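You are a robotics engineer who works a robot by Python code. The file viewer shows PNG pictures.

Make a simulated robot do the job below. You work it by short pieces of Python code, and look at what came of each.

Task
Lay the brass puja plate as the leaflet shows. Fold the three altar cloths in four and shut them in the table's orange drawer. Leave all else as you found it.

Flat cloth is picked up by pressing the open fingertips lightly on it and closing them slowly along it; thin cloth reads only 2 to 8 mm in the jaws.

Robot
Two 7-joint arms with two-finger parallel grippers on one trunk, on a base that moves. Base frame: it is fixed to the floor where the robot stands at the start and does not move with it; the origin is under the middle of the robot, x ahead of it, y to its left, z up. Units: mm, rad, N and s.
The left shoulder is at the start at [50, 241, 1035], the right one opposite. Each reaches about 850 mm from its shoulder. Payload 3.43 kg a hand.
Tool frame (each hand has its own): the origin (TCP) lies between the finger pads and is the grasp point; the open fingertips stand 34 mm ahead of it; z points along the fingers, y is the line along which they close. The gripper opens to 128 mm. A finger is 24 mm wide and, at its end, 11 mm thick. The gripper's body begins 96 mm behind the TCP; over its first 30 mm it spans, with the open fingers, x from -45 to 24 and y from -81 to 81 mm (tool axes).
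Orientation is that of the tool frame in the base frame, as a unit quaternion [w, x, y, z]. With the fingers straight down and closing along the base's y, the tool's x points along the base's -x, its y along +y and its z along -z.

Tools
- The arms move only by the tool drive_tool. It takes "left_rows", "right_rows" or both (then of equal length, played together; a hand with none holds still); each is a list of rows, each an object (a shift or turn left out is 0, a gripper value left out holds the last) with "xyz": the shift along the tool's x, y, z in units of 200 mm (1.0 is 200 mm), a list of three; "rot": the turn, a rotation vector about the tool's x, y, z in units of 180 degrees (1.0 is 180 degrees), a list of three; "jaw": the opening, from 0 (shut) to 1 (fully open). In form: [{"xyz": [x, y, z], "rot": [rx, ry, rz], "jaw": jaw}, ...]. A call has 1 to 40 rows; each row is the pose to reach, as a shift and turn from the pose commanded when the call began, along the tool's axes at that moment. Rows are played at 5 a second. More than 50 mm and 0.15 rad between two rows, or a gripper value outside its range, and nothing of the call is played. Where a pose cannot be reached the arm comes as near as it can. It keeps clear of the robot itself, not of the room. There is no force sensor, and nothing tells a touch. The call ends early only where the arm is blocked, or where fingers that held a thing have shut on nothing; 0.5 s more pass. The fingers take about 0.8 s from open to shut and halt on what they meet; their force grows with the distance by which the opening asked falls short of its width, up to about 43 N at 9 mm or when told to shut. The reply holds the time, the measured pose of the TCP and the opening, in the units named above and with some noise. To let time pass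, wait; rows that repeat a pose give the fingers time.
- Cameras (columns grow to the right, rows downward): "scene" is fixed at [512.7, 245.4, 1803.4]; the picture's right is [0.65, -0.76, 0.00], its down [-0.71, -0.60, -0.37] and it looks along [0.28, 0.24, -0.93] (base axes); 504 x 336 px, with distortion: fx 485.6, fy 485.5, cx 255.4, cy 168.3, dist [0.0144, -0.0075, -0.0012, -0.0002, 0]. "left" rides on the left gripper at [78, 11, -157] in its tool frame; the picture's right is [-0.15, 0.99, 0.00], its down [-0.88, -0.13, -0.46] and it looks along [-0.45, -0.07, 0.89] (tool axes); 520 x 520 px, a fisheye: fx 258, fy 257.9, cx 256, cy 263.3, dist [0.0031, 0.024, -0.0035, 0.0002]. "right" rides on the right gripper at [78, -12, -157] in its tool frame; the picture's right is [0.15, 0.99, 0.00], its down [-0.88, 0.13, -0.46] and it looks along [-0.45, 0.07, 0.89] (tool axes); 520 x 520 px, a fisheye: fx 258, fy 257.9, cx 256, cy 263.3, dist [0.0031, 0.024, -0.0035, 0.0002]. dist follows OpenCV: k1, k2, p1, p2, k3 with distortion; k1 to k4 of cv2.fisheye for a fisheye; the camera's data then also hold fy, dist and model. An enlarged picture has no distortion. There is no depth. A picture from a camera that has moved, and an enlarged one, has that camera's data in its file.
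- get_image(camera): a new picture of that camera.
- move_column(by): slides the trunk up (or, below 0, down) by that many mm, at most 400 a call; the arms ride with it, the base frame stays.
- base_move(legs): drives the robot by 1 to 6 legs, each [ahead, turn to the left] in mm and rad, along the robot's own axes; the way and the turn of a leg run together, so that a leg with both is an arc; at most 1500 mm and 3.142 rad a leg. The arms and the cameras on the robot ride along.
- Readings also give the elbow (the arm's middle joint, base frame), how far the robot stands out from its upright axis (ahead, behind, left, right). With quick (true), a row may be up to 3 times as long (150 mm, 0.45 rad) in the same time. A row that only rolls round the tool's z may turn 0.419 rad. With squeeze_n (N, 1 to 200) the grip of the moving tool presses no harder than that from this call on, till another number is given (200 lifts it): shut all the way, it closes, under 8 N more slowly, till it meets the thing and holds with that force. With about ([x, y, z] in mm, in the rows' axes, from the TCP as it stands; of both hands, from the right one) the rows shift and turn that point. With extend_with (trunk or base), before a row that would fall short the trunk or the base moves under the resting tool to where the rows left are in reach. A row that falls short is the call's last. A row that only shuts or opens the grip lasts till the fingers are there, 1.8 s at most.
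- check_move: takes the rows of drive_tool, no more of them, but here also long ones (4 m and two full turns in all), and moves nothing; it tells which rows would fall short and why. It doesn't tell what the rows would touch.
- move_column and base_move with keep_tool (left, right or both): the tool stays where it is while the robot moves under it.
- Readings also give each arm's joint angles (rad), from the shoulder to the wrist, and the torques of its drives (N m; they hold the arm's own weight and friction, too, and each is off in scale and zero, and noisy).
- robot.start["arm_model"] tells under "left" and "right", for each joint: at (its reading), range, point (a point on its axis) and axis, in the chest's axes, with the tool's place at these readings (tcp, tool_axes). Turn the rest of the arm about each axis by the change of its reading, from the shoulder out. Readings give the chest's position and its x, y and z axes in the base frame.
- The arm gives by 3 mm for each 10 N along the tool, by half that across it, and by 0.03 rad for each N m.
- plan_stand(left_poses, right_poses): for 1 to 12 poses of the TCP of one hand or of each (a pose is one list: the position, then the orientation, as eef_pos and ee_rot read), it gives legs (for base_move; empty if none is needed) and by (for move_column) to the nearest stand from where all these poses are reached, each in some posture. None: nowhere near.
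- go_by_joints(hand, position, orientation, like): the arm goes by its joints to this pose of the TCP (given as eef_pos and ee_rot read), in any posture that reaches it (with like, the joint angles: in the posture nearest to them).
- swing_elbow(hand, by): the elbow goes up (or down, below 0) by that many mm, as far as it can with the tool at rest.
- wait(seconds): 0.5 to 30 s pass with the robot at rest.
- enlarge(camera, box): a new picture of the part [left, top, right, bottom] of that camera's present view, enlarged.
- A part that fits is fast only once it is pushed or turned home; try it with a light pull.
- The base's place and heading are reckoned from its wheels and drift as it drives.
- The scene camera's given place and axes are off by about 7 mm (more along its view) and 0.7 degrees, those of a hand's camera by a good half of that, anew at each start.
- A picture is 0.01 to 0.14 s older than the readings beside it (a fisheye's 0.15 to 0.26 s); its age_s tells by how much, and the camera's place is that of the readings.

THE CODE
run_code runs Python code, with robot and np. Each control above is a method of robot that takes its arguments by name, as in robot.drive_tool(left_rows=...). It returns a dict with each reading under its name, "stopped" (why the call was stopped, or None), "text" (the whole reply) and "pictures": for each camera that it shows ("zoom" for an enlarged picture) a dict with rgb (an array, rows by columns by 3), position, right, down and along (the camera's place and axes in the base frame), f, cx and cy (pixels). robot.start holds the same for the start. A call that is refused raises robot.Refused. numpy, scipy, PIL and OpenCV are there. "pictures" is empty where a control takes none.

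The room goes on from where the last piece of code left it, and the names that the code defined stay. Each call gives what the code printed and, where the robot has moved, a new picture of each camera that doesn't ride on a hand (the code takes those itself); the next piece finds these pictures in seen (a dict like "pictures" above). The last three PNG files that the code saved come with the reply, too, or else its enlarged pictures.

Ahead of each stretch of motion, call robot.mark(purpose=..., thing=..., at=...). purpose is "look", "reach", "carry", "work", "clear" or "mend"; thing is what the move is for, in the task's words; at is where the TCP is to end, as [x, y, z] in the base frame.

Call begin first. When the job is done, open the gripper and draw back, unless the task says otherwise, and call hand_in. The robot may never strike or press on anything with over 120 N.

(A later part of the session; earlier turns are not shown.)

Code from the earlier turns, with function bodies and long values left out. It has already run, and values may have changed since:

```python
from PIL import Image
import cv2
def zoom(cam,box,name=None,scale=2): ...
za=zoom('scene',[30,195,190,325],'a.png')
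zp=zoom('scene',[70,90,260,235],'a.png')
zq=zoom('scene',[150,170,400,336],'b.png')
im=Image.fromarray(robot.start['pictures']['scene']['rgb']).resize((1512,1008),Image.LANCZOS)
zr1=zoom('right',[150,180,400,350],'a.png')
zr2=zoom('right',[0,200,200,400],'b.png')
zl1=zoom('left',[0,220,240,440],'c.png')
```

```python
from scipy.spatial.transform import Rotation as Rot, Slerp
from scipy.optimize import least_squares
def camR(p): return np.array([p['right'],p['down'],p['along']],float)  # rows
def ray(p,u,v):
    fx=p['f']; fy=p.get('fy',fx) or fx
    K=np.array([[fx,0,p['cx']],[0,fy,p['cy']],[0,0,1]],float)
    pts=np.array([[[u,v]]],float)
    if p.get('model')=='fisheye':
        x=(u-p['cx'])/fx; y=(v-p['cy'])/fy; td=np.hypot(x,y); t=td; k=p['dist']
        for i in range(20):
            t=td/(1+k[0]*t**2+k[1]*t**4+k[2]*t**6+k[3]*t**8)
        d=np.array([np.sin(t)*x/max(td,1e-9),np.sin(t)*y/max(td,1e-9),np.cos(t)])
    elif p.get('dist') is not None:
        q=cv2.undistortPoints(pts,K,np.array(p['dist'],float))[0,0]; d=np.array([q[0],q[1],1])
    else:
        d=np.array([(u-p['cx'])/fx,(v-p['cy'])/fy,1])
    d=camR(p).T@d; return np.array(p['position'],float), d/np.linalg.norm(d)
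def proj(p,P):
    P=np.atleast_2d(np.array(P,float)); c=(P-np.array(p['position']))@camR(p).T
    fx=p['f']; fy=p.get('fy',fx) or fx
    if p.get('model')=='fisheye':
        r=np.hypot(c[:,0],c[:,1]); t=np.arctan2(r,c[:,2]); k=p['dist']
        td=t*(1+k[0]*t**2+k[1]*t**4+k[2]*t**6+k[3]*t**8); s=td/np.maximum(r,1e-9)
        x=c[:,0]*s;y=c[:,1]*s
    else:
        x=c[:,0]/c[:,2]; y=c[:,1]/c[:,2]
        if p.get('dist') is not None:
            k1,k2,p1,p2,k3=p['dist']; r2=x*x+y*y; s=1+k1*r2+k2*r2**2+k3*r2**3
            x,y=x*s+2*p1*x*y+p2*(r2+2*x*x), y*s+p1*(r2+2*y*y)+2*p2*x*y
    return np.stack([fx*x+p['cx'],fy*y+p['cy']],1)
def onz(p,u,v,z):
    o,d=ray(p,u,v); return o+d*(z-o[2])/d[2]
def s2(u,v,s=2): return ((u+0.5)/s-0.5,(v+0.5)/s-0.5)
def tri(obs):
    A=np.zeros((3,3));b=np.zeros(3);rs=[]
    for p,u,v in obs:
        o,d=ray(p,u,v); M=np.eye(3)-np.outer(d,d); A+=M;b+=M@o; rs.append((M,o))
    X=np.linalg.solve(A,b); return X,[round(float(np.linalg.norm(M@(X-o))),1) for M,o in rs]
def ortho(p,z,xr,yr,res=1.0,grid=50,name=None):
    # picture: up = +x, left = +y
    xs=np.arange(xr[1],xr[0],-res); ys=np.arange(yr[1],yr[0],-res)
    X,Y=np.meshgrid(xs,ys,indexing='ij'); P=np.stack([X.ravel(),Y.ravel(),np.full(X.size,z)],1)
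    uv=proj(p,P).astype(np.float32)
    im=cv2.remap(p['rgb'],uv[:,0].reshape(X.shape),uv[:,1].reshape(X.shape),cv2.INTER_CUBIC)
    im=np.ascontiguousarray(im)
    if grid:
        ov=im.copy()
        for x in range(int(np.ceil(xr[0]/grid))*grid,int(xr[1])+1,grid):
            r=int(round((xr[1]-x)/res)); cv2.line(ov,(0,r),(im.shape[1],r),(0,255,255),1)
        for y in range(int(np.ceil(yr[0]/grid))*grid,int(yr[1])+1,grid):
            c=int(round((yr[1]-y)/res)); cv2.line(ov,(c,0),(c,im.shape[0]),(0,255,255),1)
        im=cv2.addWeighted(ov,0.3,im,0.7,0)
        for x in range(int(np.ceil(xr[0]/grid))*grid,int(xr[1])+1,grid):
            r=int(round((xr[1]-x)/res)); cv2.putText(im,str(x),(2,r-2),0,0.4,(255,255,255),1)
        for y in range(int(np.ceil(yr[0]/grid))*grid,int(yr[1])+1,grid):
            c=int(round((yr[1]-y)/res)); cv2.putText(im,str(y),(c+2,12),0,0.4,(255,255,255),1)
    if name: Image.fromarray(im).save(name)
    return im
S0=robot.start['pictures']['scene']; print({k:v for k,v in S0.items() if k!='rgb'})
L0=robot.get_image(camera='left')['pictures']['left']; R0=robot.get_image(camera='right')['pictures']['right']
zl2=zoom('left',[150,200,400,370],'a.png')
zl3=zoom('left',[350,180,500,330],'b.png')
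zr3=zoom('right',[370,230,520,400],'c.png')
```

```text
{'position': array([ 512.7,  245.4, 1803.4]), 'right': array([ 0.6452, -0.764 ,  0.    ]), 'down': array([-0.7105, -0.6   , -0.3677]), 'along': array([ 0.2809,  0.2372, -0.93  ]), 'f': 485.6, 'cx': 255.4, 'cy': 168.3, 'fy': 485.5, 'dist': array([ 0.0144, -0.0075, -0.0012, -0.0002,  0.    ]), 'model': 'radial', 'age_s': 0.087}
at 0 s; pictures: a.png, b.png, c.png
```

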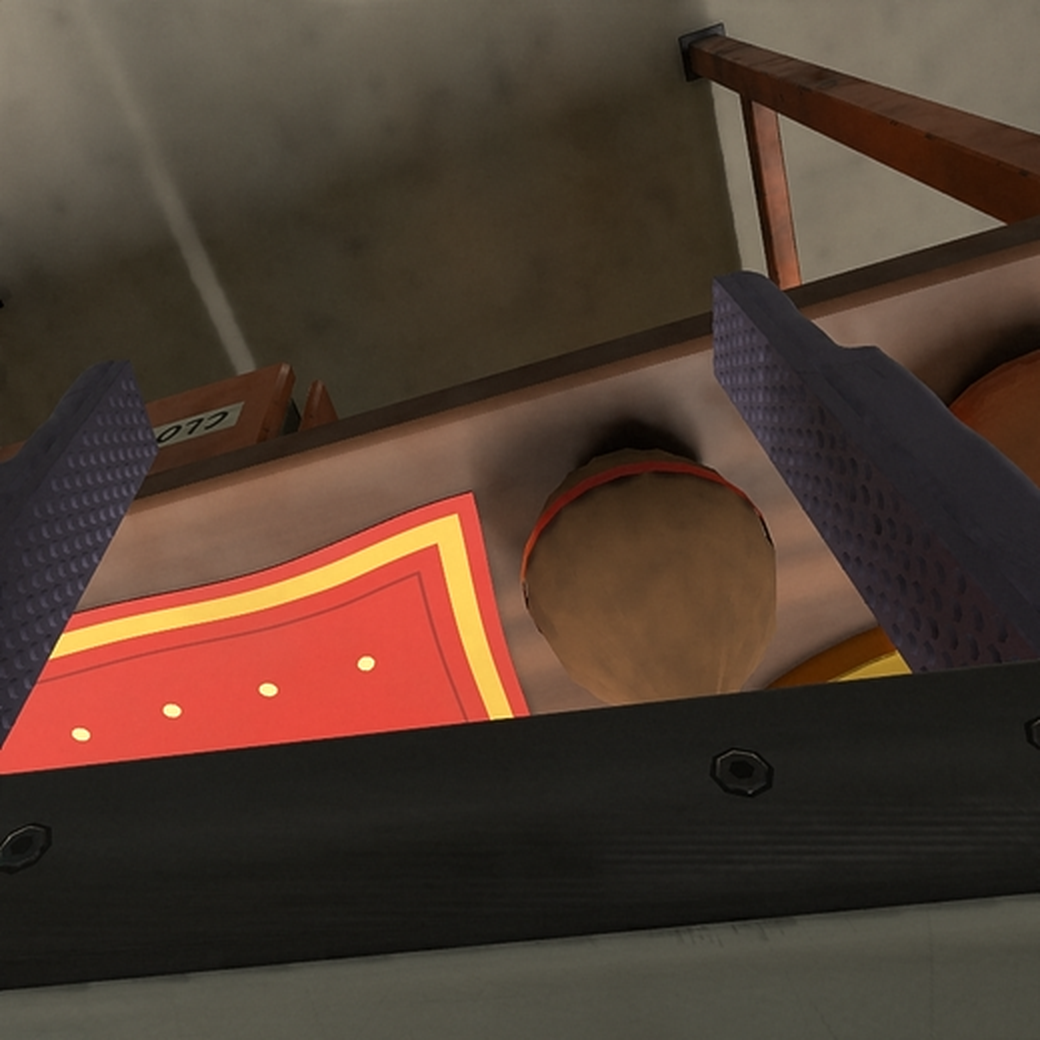

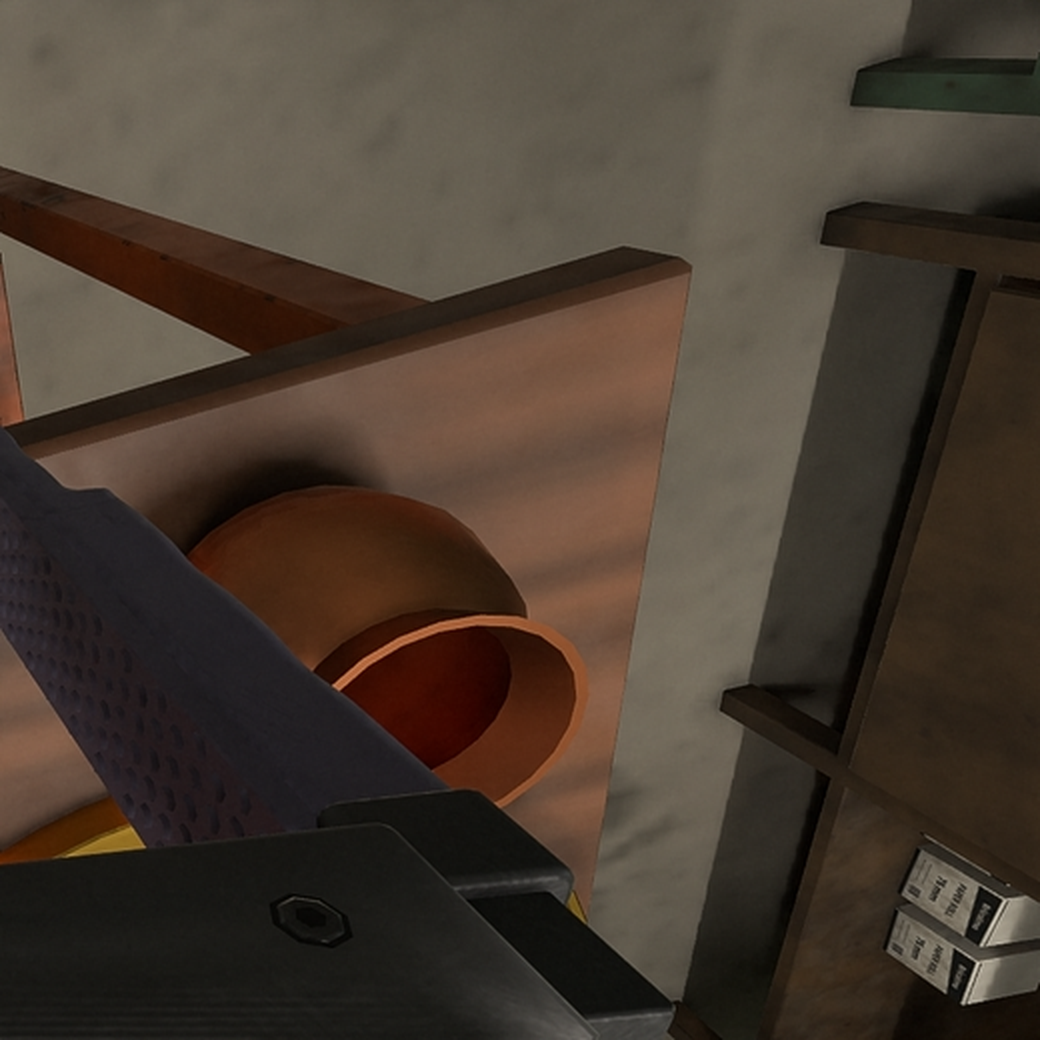

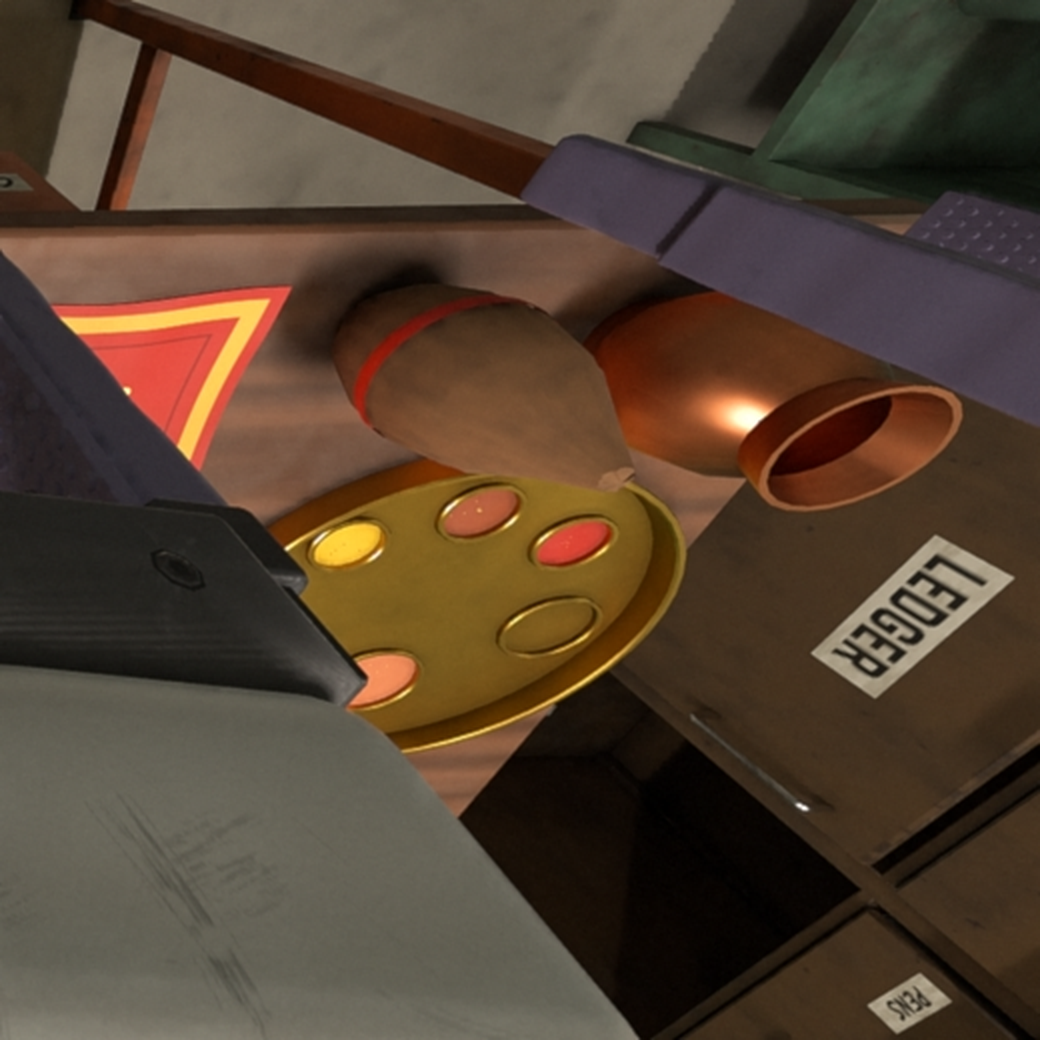

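```python
def O(p,u,v): return (p,)+s2(u,v)
print('cloth near-left corner',tri([O(zq,48,563),O(zl2,472,492),O(zr3,293,287)]))
print(tri([O(zq,48,563),O(zl2,472,492)]),tri([O(zq,48,563),O(zr3,293,287)]),tri([O(zl2,472,492),O(zr3,293,287)]))
print('table corner',tri([O(za,38,231),O(zl3,690,270)]))
print('dots',tri([O(zq,244,508),O(zl2,366,663)]),tri([O(zq,326,556),O(zl2,268,690)]),tri([O(zq,406,609),O(zl2,172,711)]),tri([O(zq,489,658),O(zl2,81,735),O(zr1,731,710)]))
print(tri([O(zl2,81,735),O(zr1,731,710)]))
print('coconut top',tri([O(za,603,417),O(zr3,617,479)]))
print('pot mouth',tri([O(za,318,190),O(zr3,861,449)]))
for n,a,b in [('yellow',(532,516),(347,544)),('brown',(372,491),(480,511)),('red',(283,371),(573,542)),('bell',(338,207),(550,627))]:
    print(n,tri([O(zp,*a),O(zr3,*b)]))
```

```text
cloth near-left corner (array([459.08511583, 445.62773159, 798.30294642]), [3.7, 3.4, 2.4])
(array([460.19286217, 445.36643245, 799.27530674]), [3.3, 3.3]) (array([459.94044772, 450.49743172, 792.65077038]), [1.1, 1.1]) (array([456.05792411, 442.27424155, 801.6961815 ]), [1.0, 1.0])
table corner (array([371.7794243 , 778.3884241 , 791.91503638]), [1.8, 1.8])
dots (array([542.45944102, 388.06972847, 799.36788345]), [4.0, 4.0]) (array([551.23626891, 341.30518449, 800.02352995]), [4.0, 4.0]) (array([557.4778115 , 294.65689868, 799.95909514]), [4.0, 4.0]) (array([566.45844306, 247.21013685, 795.58510611]), [5.4, 4.0, 2.9])
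(array([563.56744147, 244.33779313, 797.75521144]), [1.4, 1.4])
coconut top (array([473.40271955, 510.04416595, 914.19656251]), [0.1, 0.1])
pot mouth (array([461.61479665, 662.38108477, 885.04577089]), [0.7, 0.7])
yellow (array([638.33353074, 589.54054415, 795.97125519]), [0.8, 0.8])
brown (array([597.63495913, 656.5338867 , 796.59249823]), [0.1, 0.1])
red (array([612.90177395, 732.30682105, 798.51657347]), [0.3, 0.3])
bell (array([692.11534792, 774.5763928 , 798.9240348 ]), [0.7, 0.7])
at 0 s; pictures: none, as the robot has not moved
```

```python
ortho(S0,795,(300,1200),(-300,950),1.0,name='a.png')
ortho(R0,795,(250,900),(-900,700),1.25,name='b.png')
ortho(L0,795,(250,900),(-700,900),1.25,name='c.png')
```

```text
at 0 s; pictures: a.png, b.png, c.png
```

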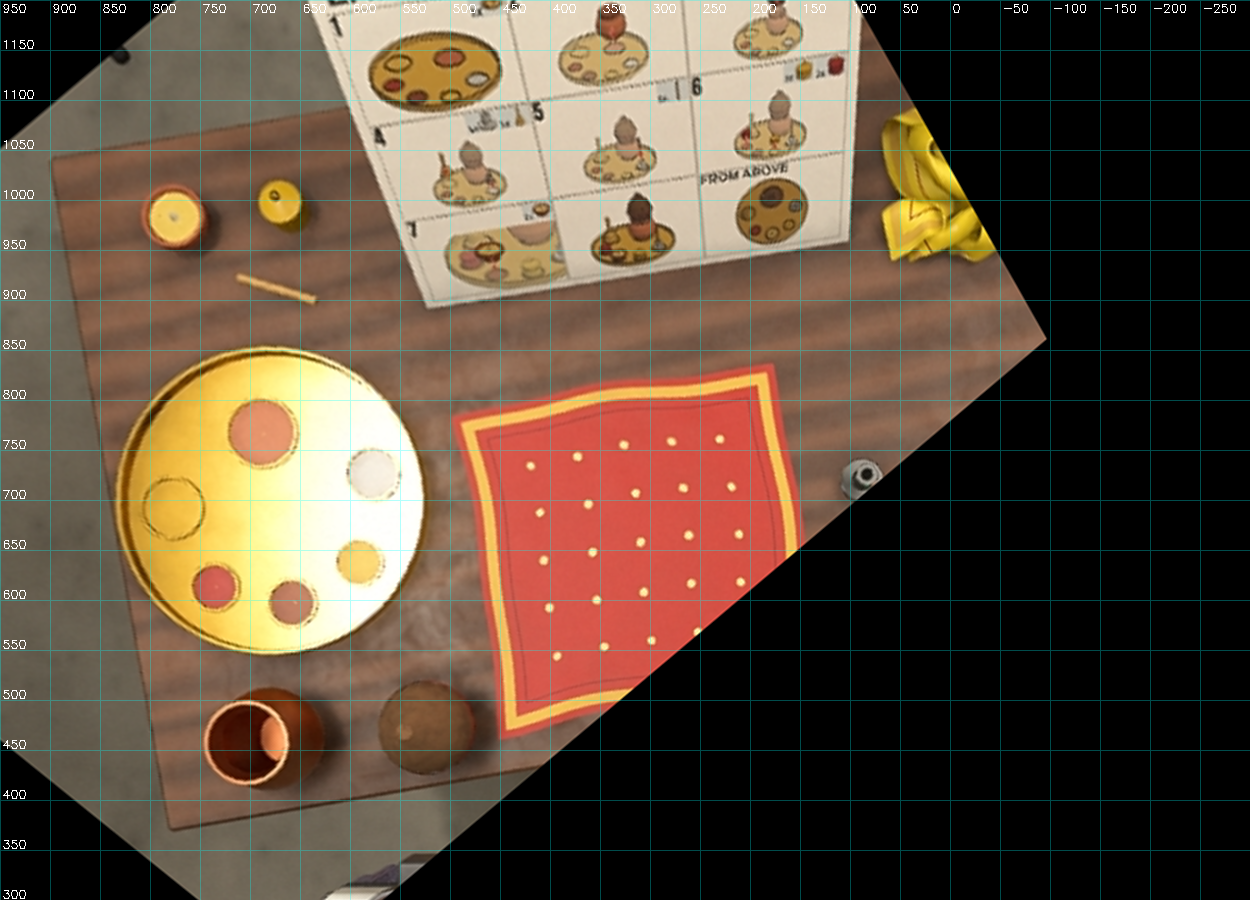

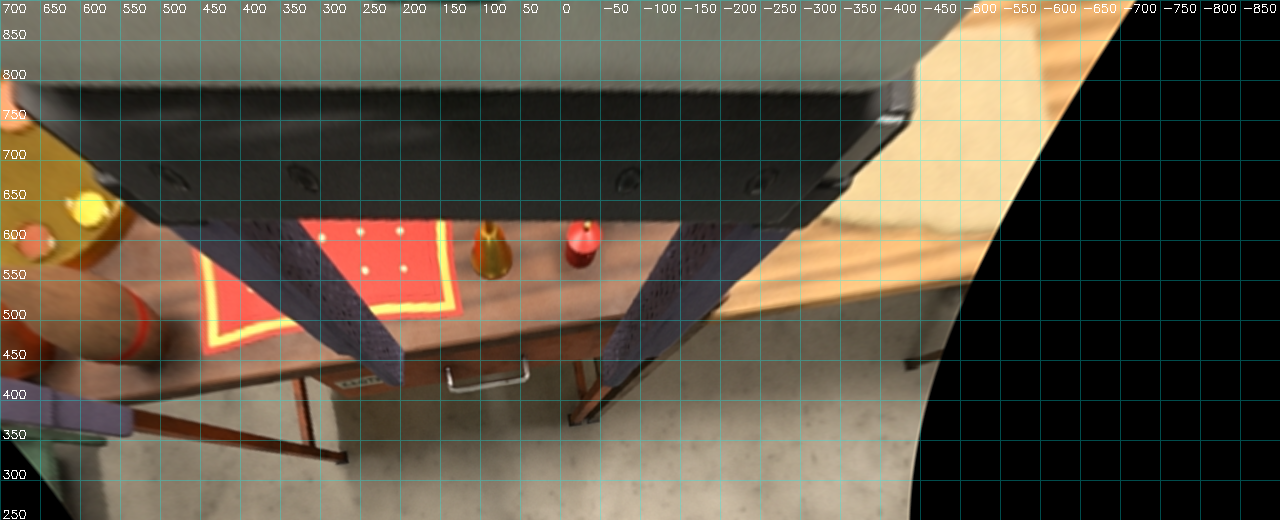

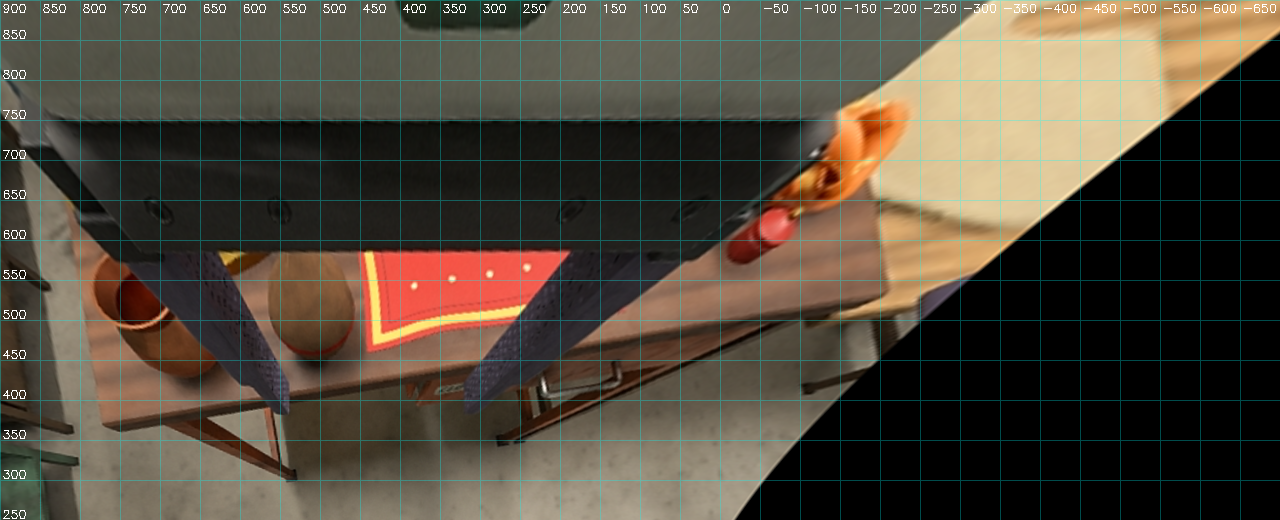

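```python
zr4=zoom('right',[120,0,360,150],'a.png')
zl4=zoom('left',[0,0,220,200],'b.png')
print('handle',tri([O(zr1,354,460),O(zl1,608,172)]),tri([O(zr1,583,456),O(zl1,697,143)]),tri([O(zr1,355,395),O(zl1,592,147)]),tri([O(zr1,580,390),O(zl1,682,122)]))
print('drawer bottom-left corner',tri([O(zr1,893,418),O(zl2,283,365)]))
print('leg L foot',tri([O(zr1,985,235),O(zl2,703,50)]))
print('leg R foot',tri([O(zr1,212,247),O(zl1,716,52)]))
print('table right corner',tri([O(zr2,700,353),O(zl1,342,277)]))
print('red knob',tri([O(zr1,162,735),O(zl1,500,332)]))
ortho(S0,0,(0,2600),(-800,2200),3,grid=200,name='c.png')
```

```text
handle (array([496.90411888,  44.78463993, 707.98188423]), [0.7, 0.7]) (array([474.18821582, 162.95864317, 711.73348278]), [0.6, 0.6]) (array([462.67561977,  41.36211884, 705.70094495]), [1.7, 1.7]) (array([444.25032294, 155.09905966, 707.92170024]), [3.4, 3.4])
drawer bottom-left corner (array([448.93263087, 346.62579455, 659.07385666]), [1.4, 1.4])
leg L foot (array([409.2062863 , 742.3914726 ,  12.99174168]), [1.3, 1.3])
leg R foot (array([ 559.44635581, -164.05586474,   31.81994592]), [5.8, 5.8])
table right corner (array([ 534.86399598, -211.32695544,  792.55872344]), [0.4, 0.4])
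red knob (array([585.54283986, -22.50179721, 836.71129987]), [1.9, 1.9])
at 0 s; pictures: a.png, b.png, c.png
```

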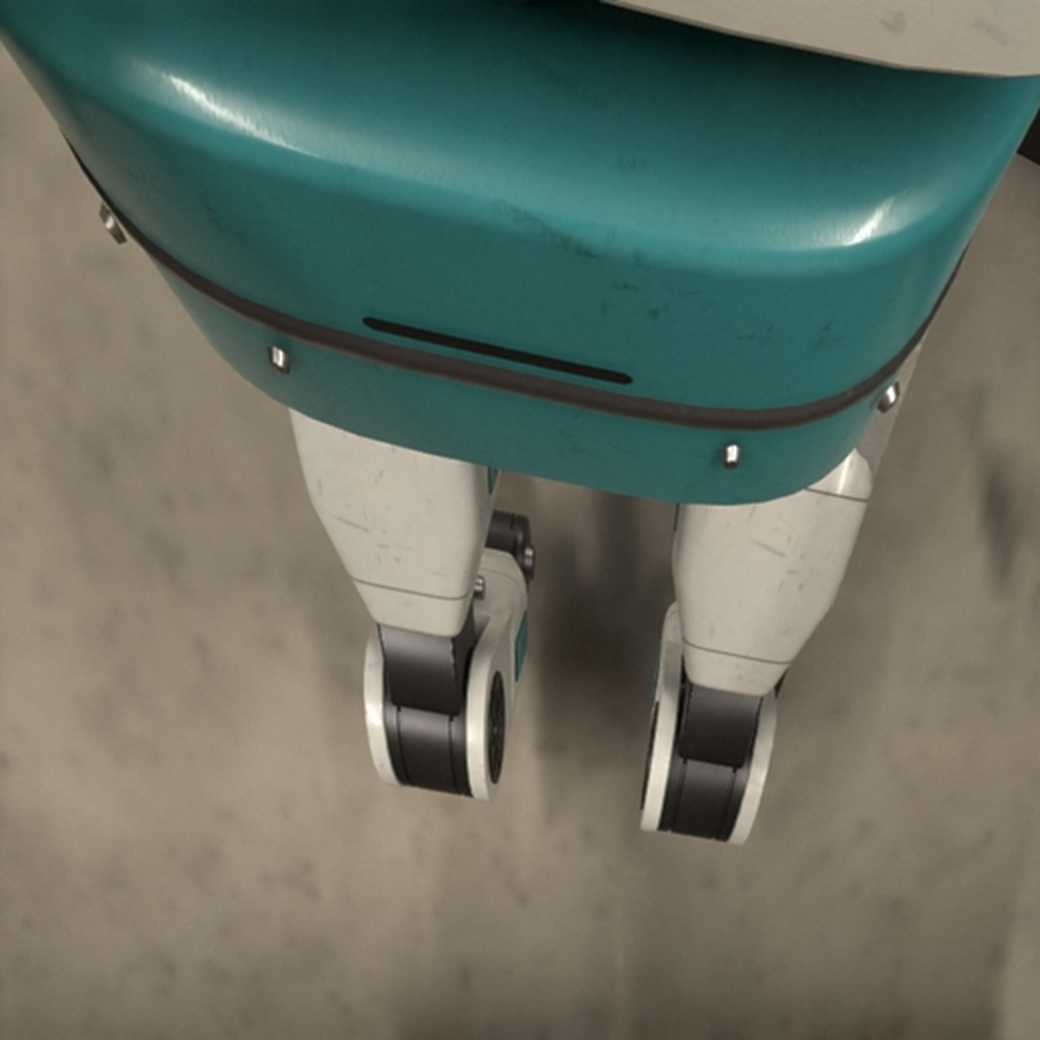

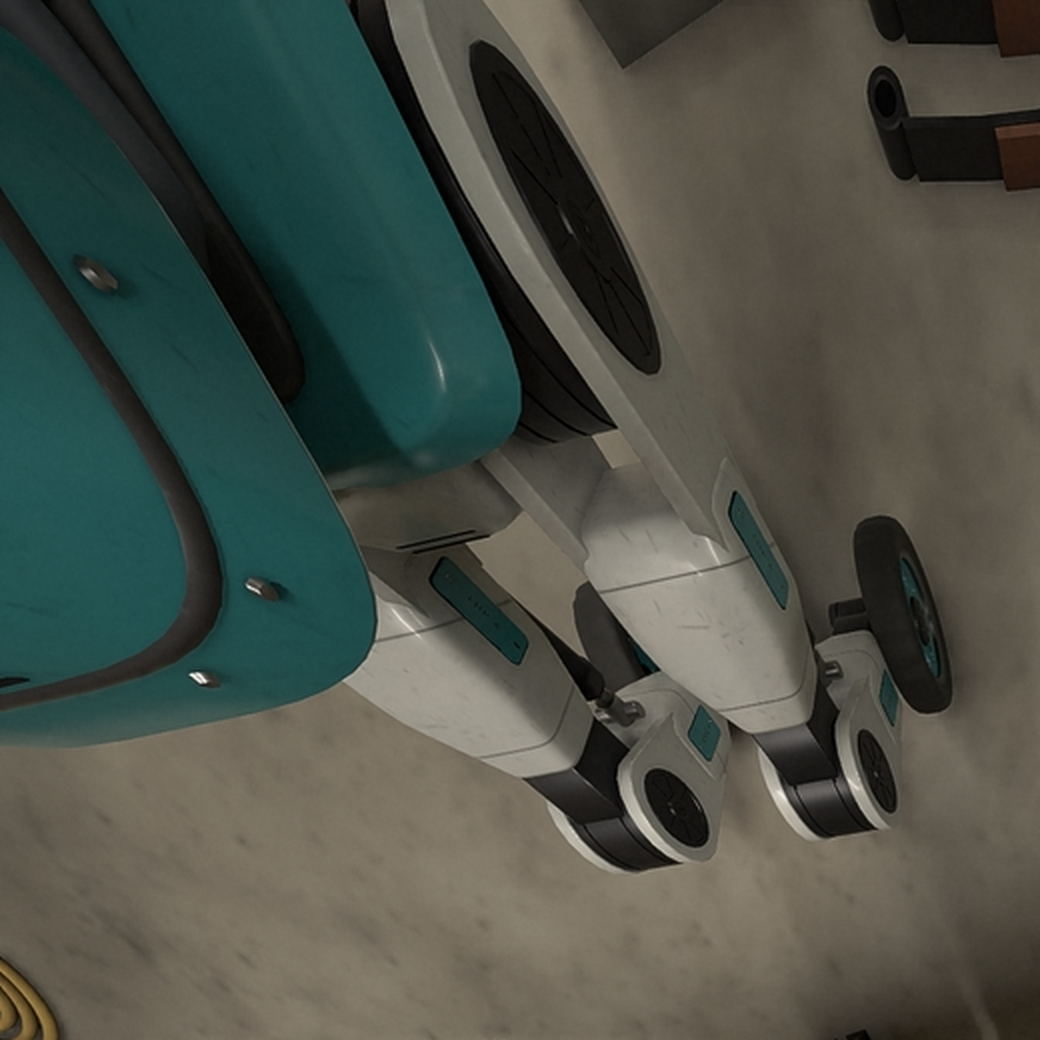

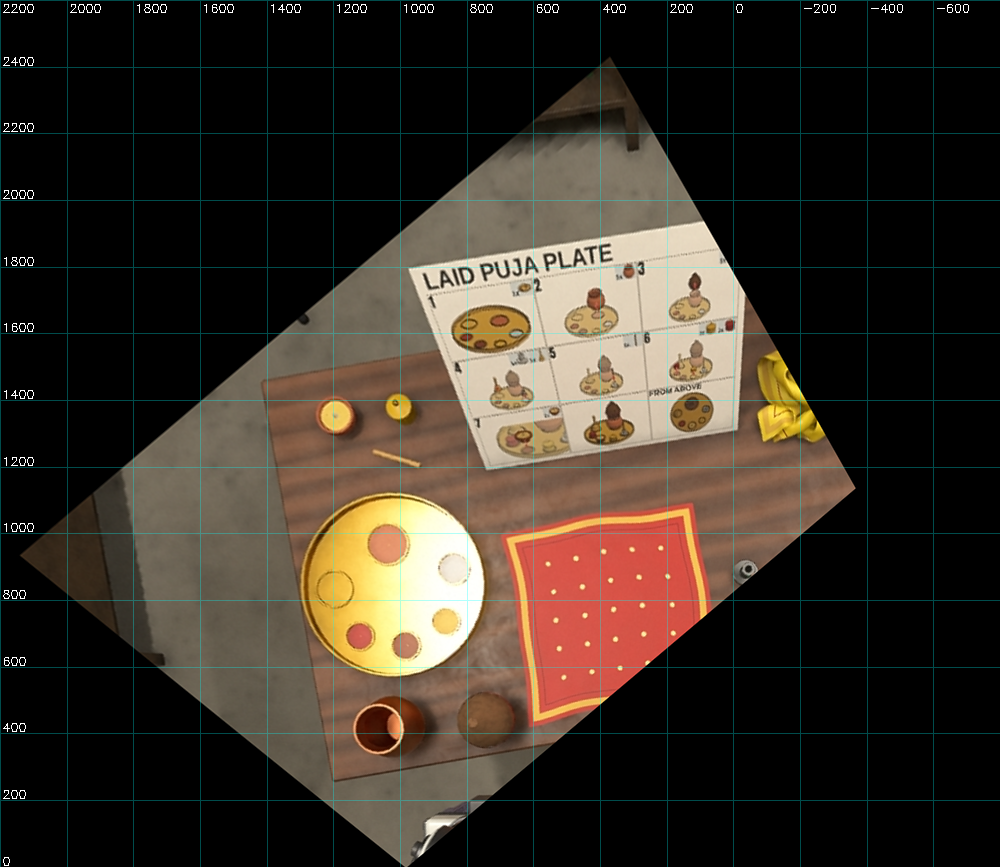

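```python
print('bolt L',tri([O(zr4,731,456),O(zl4,205,680)]),tri([O(zr4,889,396),O(zl4,262,588)]))
print('knee L',tri([O(zr4,700,835),O(zl4,845,835)]),'knee R',tri([O(zr4,437,792),O(zl4,645,870)]))
print('knee R hub',tri([O(zr4,497,730),O(zl4,677,808)]))
AM=robot.start['arm_model']
def fk(side,q,full=False):
    m=AM[side]; T=np.eye(4); pts=[]
    for i in range(7):
        a=np.array(m['axis'][i]); a=a/np.linalg.norm(a); p=np.array(m['point'][i])
        pts.append(T[:3,:3]@p+T[:3,3])
        R=Rot.from_rotvec(a*(q[i]-m['at'][i])).as_matrix(); Ti=np.eye(4); Ti[:3,:3]=R; Ti[:3,3]=p-R@p; T=T@Ti
    P=T[:3,:3]@np.array(m['tcp'])+T[:3,3]; R=T[:3,:3]@np.array(m['tool_axes']).T
    return (P,R,np.array(pts)) if full else (P,R)
for s in ['left','right']:
    P,R,pts=fk(s,AM[s]['at'],True); print(np.linalg.norm(pts[3]-pts[1]),np.linalg.norm(pts[5]-pts[3]),np.linalg.norm(P-pts[5]))
    print(fk(s,[0,0,0,0,0,0,0],True))
print([m for m in dir(robot) if not m.startswith('_')])
```

```text
bolt L (array([141.77898805,  76.03257056, 834.4551423 ]), [1.9, 1.9]) (array([119.80231359, 125.64966811, 834.00690964]), [1.6, 1.6])
knee L (array([200.97960985, 133.80272111, 407.19097302]), [1.8, 1.8]) knee R (array([ 203.12603515, -119.70215591,  414.01674157]), [0.7, 0.7])
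knee R hub (array([141.51331536, -72.88301491, 376.89908714]), [0.7, 0.7])
310.72235194784423 300.631036321934 236.00010593217962
(array([  50.12183493,  241.02473413, -846.04663559]), array([[-1.00000260e+00,  5.56280698e-05, -2.69674381e-05],
       [ 5.54482377e-05,  1.00000246e+00, -7.10786853e-06],
       [ 2.76271078e-05, -5.78938489e-06, -1.00000022e+00]]), array([[  50.        ,  176.7       ,    0.        ],
       [  50.        ,  241.1       ,    0.        ],
       [  50.01593588,  241.09615247,  -93.06406251],
       [  70.01147775,  241.07491373, -310.07732905],
       [  50.01872857,  241.0474334 , -406.05471819],
       [  50.06810003,  240.97322093, -610.04653678],
       [  50.13521294,  240.98030137, -665.04658629]]))
310.6541968169753 300.59650696573306 236.00010593217962
(array([  50.09794222, -241.18421986, -845.93372812]), array([[-1.00000032e+00, -1.26006522e-04,  2.26829122e-05],
       [-1.26286255e-04,  1.00000015e+00,  1.29174383e-05],
       [-2.28445433e-05,  1.26345779e-05, -1.00000032e+00]]), array([[  50.        , -176.8       ,    0.        ],
       [  50.        , -241.2       ,    0.        ],
       [  49.99202184, -241.16277335,  -93.00434694],
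       [  70.06396867, -241.19364084, -310.00281698],
       [  50.12123633, -241.13610485, -405.91826994],
       [  50.09211869, -241.06740382, -609.93362336],
       [  50.02049854, -241.11419648, -664.93364774]]))
['Refused', 'start']
at 0 s; pictures: none, as the robot has not moved
```

```python
TH=np.arctan2(163.1,989.7); TO=np.array([453.3,283.5])
def tab(a,b,z=None):
    p=TO+a*np.array([np.cos(TH),np.sin(TH)])+b*np.array([-np.sin(TH),np.cos(TH)])
    return p if z is None else np.array([p[0],p[1],z])
def untab(P):
    d=np.array(P[:2])-TO; r=[d@[np.cos(TH),np.sin(TH)],d@[-np.sin(TH),np.cos(TH)]]
    return np.array(r+list(P[2:]))
ortho(L0,0,(-1200,1200),(-1000,2200),3,grid=200,name='a.png')
ortho(R0,0,(-1200,1200),(-1600,1600),3,grid=200,name='b.png')
print(TH, tab(-220,260))
# leaflet size
for u,v in [(811,421),(1332,703)]:
    print(untab(onz(S0,*s2(u,v,3),795)))
o,d=ray(S0,*s2(946,53,3))
for z in range(950,1150,25):
    print(z,untab(o+d*(z-o[2])/d[2]).round())
```

```text
0.1633293950069793 [193.95080786 504.2668375 ]
[471.58246437 163.97900405 795.        ]
[ 470.29918357 -261.83426023  795.        ]
950 [707. 194. 950.]
975 [688. 187. 975.]
1000 [ 669.  180. 1000.]
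1025 [ 650.  173. 1025.]
1050 [ 631.  166. 1050.]
1075 [ 611.  159. 1075.]
1100 [ 592.  152. 1100.]
1125 [ 573.  145. 1125.]
at 0 s; pictures: a.png, b.png
```

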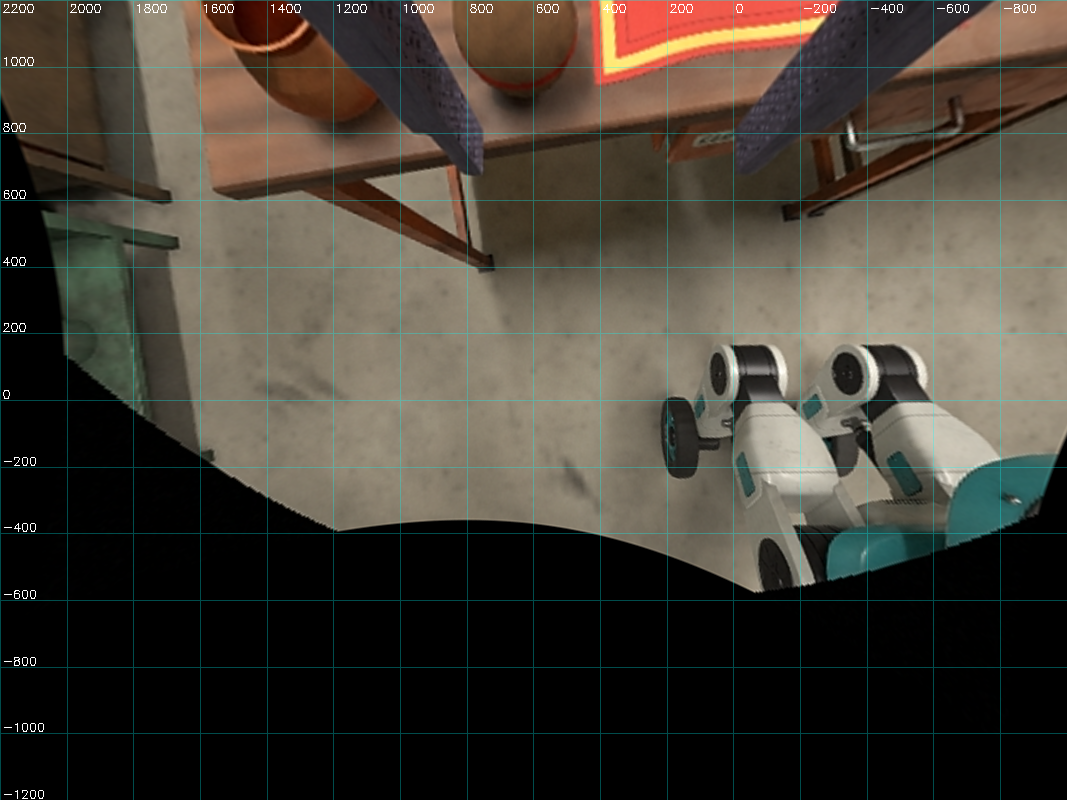

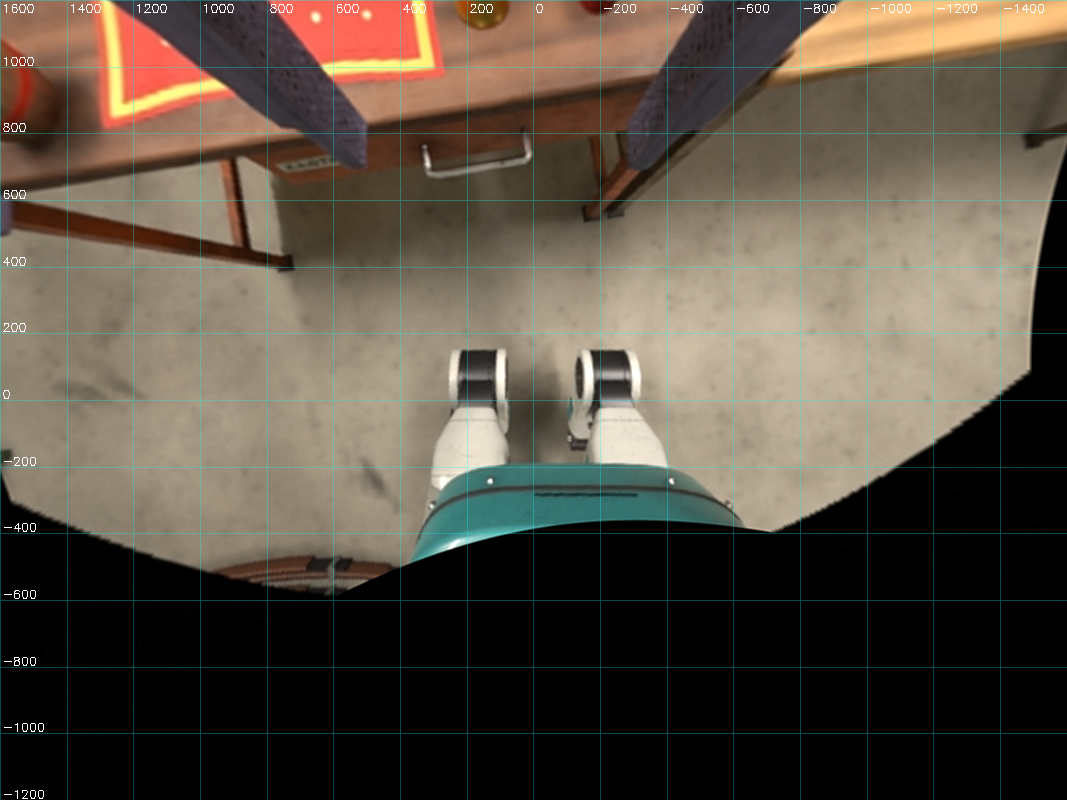

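```python
zr5=zoom('right',[340,0,480,80],'a.png',1)
zl5=zoom('left',[110,0,300,60],'b.png',1)
for nm,z_,u,v in [('R',zr5,260,260),('L',zl5,260,260)]:
    print(ray(z_,u,v))
print([onz(zl4,*s2(u,v),0).round() for u,v in [(900,175),(890,35),(625,65)]])
```

```text
(array([ 289.5,   53.9, 1164.6]), array([-0.41473052,  0.56476673, -0.71346839]))
(array([ 263.6,  452.6, 1117.1]), array([-0.30801772, -0.52563823, -0.79298773]))
[array([-518.,  296.,    0.]), array([-612.,  316.,    0.]), array([-639.,   -2.,    0.])]
at 0 s; pictures: a.png, b.png
```

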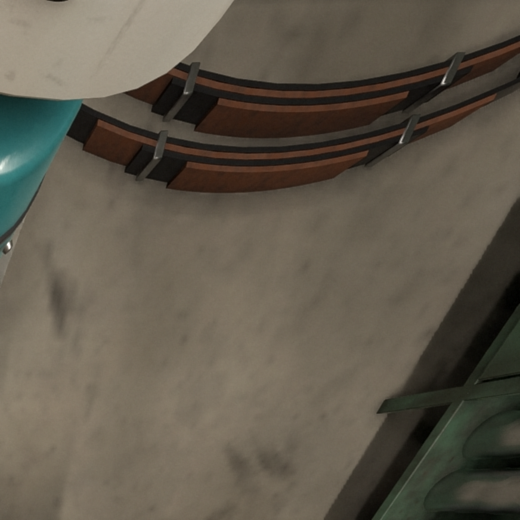

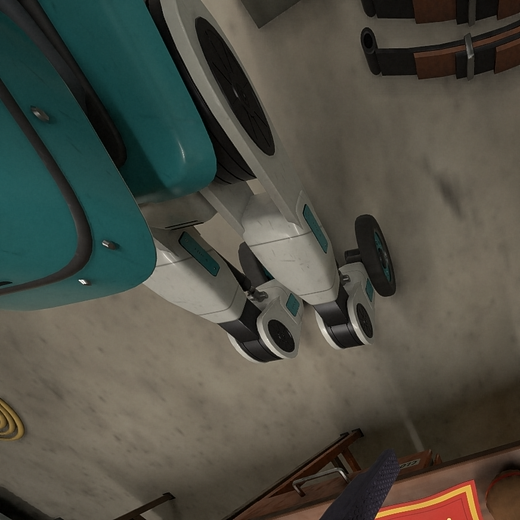

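```python
R00=np.diag([-1.,1,-1])
def Rz(a): return Rot.from_rotvec([0,0,a]).as_matrix()
def ori(yaw=0,tilt=0,tdir=None):
    """yaw, tdir in degrees in table frame; tool's -x points to yaw when upright; fingers lean toward tdir"""
    if tdir is None: tdir=yaw
    t=np.radians(tdir)+TH; ax=np.array([np.sin(t),-np.cos(t),0])
    return Rot.from_rotvec(ax*np.radians(tilt)).as_matrix()@Rz(np.radians(yaw)+TH)@R00
def ik(side,P,R,chest,heading,q0=None,wreg=0.5):
    m=AM[side]; rg=np.array(m['range']); 
    if q0 is None: q0=np.array(m['at'])
    q0=np.clip(q0,rg[:,0]+0.031,rg[:,1]-0.031)
    Rc=Rz(heading); Pc=Rc.T@(np.array(P)-chest); Rt=Rc.T@R
    def f(q):
        p,r=fk(side,q); return np.r_[p-Pc,200*Rot.from_matrix(r@Rt.T).as_rotvec(),wreg*(q-q0)]
    s=least_squares(f,q0,bounds=(rg[:,0]+0.03,rg[:,1]-0.03),max_nfev=60)
    return s.x,np.linalg.norm(s.fun[:6])
def wd(side,P,R,stand,cz):
    a,b,h=stand; c=tab(a,b,cz); hd=TH+np.radians(h)
    sh=c+Rz(hd)@np.array([50,241 if side=='left' else -241,0]); w=P-236*R[:,2]
    return np.linalg.norm(w-sh)
tests=[('left','pot',tab(69,373,860),ori(0),0),('left','potring',tab(375,347,865),ori(0),0),
('left','coco',tab(56,220,850),ori(0),0),('left','cocopot',tab(375,347,930),ori(0),0),('left','cocopot up',tab(375,347,1030),ori(0),0),
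('right','holder',tab(232,-234,838),ori(0),0),('right','hring',tab(318,245,842),ori(0),0),
('right','bell',tab(91,-216,880),ori(0),0),('right','bring',tab(316,448,885),ori(0),0),
('right','red',tab(80,-323,835),ori(0),0),('right','rring',tab(231,418,840),ori(0),0),
('left','stick',tab(516,311,830),ori(0),-35),('left','ybox',tab(586,285,835),ori(0),-35),('left','lamp',tab(593,390,835),ori(0),-35),
('left','yring',tab(232,272,840),ori(0),-35),('left','lring',tab(202,345,840),ori(0),-35),('right','rring',tab(231,418,840),ori(0),-35)]
for s,n,P,R,h in tests:
    print(s,n,[round(wd(s,P,R,(-220,260,h),cz)) for cz in (1035,1100,1160,1229)])
```

```text
left pot [278, 271, 279, 302]
left potring [570, 566, 569, 581]
left coco [364, 361, 368, 388]
left cocopot [581, 570, 566, 570]
left cocopot up [612, 590, 576, 568]
right holder [477, 476, 483, 500]
right hring [540, 538, 544, 559]
right bell [360, 352, 354, 369]
right bring [654, 649, 649, 657]
right red [425, 425, 433, 452]
right rring [567, 566, 572, 586]
left stick [570, 570, 577, 592]
left ybox [644, 644, 649, 662]
left lamp [636, 636, 641, 654]
left yring [317, 316, 326, 350]
left lring [260, 258, 270, 299]
right rring [671, 670, 675, 687]
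at 0 s; pictures: none, as the robot has not moved
```

```python
ST={}
def upd(r):
    global ST
    for k,v in r.items():
        if k not in('pictures',): ST[k]=v
    return r
upd(robot.start)
def Q2R(q): return Rot.from_quat([q[1],q[2],q[3],q[0]]).as_matrix()
def R2Q(R):
    q=Rot.from_matrix(R).as_quat(); return [float(q[3]),float(q[0]),float(q[1]),float(q[2])]
def pose(s): return np.array(ST[s+'_eef_pos'],float),Q2R(ST[s+'_ee_rot'])
def sim_legs(x,y,h,legs):
    for d,t in legs:
        if abs(t)<1e-6: x+=d*np.cos(h); y+=d*np.sin(h)
        else:
            r=d/t; x+=r*(np.sin(h+t)-np.sin(h)); y-=r*(np.cos(h+t)-np.cos(h)); h+=t
    return np.array([x,y,h])
goal=np.r_[tab(-220,260),TH]
def legsof(v): return [[50*v[0],v[0]],[v[1],0.0],[120*(v[0]-TH),TH-v[0]]]
s=least_squares(lambda v:(sim_legs(0,0,0,legsof(v))-goal)[:2],[1.3,400]); legs=[[float(a),float(b)] for a,b in legsof(s.x)]; print(legs,s.fun)
robot.mark(purpose='reach',thing='pot',at=[461,663,870])
r=upd(robot.move_column(by=110)); print(r['text'])
r=upd(robot.base_move(legs=legs)); print(r['text'])
def snap(c,name=None,scale=2):
    r=robot.get_image(camera=c); p=r['pictures'][c]
    if name: Image.fromarray(p['rgb']).resize((p['rgb'].shape[1]*scale,p['rgb'].shape[0]*scale),Image.LANCZOS).save(name)
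    return p
L1=snap('left','a.png'); R1=snap('right','b.png')
```

```text
[[72.30036830528672, 1.4460073661057344], [359.8209628972369, 0.0], [153.92135653185062, -1.2826779710987553]] [-2.84217094e-14  0.00000000e+00]
t: 1.9
left_eef_pos: [341.4, 441.0, 1070.1]
left_ee_rot: [0.0, -0.001, 1.0, 0.0]
left_opening: 127.9
left_joint angles: [0.119, 1.967, 0.124, 1.897, 2.026, -1.667, 0.353]
left_joint torques: [6.1, 9.72, 6.48, -2.12, 0.19, -0.11, 0.05]
left_elbow: [55.0, 526.0, 1269.0]
right_eef_pos: [367.0, 65.7, 1116.9]
right_ee_rot: [0.0, 0.0, 1.0, 0.0]
right_opening: 127.9
right_joint angles: [2.117, 0.019, -1.531, 1.428, -1.035, 1.689, -1.688]
right_joint torques: [12.2, 3.3, 5.76, -2.64, 0.14, 0.07, 0.01]
right_elbow: [315.0, -227.0, 1307.0]
trunk travel left (down, up): [-317.0, 84.0]
robot x, y, heading: [-0.3, -2.8, -0.002]
stands out: [410.0, 280.0, 600.0, 290.0]
chest position: [0.1, 0.1, 1145.2]
chest axes: [[1.0, 0.0, -0.0001], [0.0, 1.0, -0.0001], [0.0001, 0.0001, 1.0]]
t: 11.0
left_eef_pos: [518.4, 962.8, 1071.0]
left_ee_rot: [0.0, -0.048, 0.999, 0.0]
left_opening: 127.9
left_joint angles: [0.117, 1.969, 0.126, 1.895, 2.026, -1.667, 0.351]
left_joint torques: [6.51, 8.99, 5.87, -1.54, 0.0, -0.04, 0.1]
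left_elbow: [226.0, 1021.0, 1269.0]
right_eef_pos: [579.0, 591.0, 1117.5]
right_ee_rot: [0.0, -0.046, 0.999, 0.0]
right_opening: 127.9
right_joint angles: [2.117, 0.021, -1.529, 1.428, -1.035, 1.691, -1.689]
right_joint torques: [12.19, 2.88, 5.25, -2.58, 0.0, 0.02, 0.1]
right_elbow: [555.0, 295.0, 1307.0]
trunk travel left (down, up): [-317.0, 85.0]
robot x, y, heading: [219.5, 490.1, 0.092]
stands out: [410.0, 280.0, 600.0, 290.0]
chest position: [219.7, 491.8, 1145.3]
chest axes: [[0.9956, 0.0935, 0.0003], [-0.0935, 0.9956, -0.0001], [-0.0004, 0.0001, 1.0]]
at 11 s; pictures: scene, a.png, b.png
```

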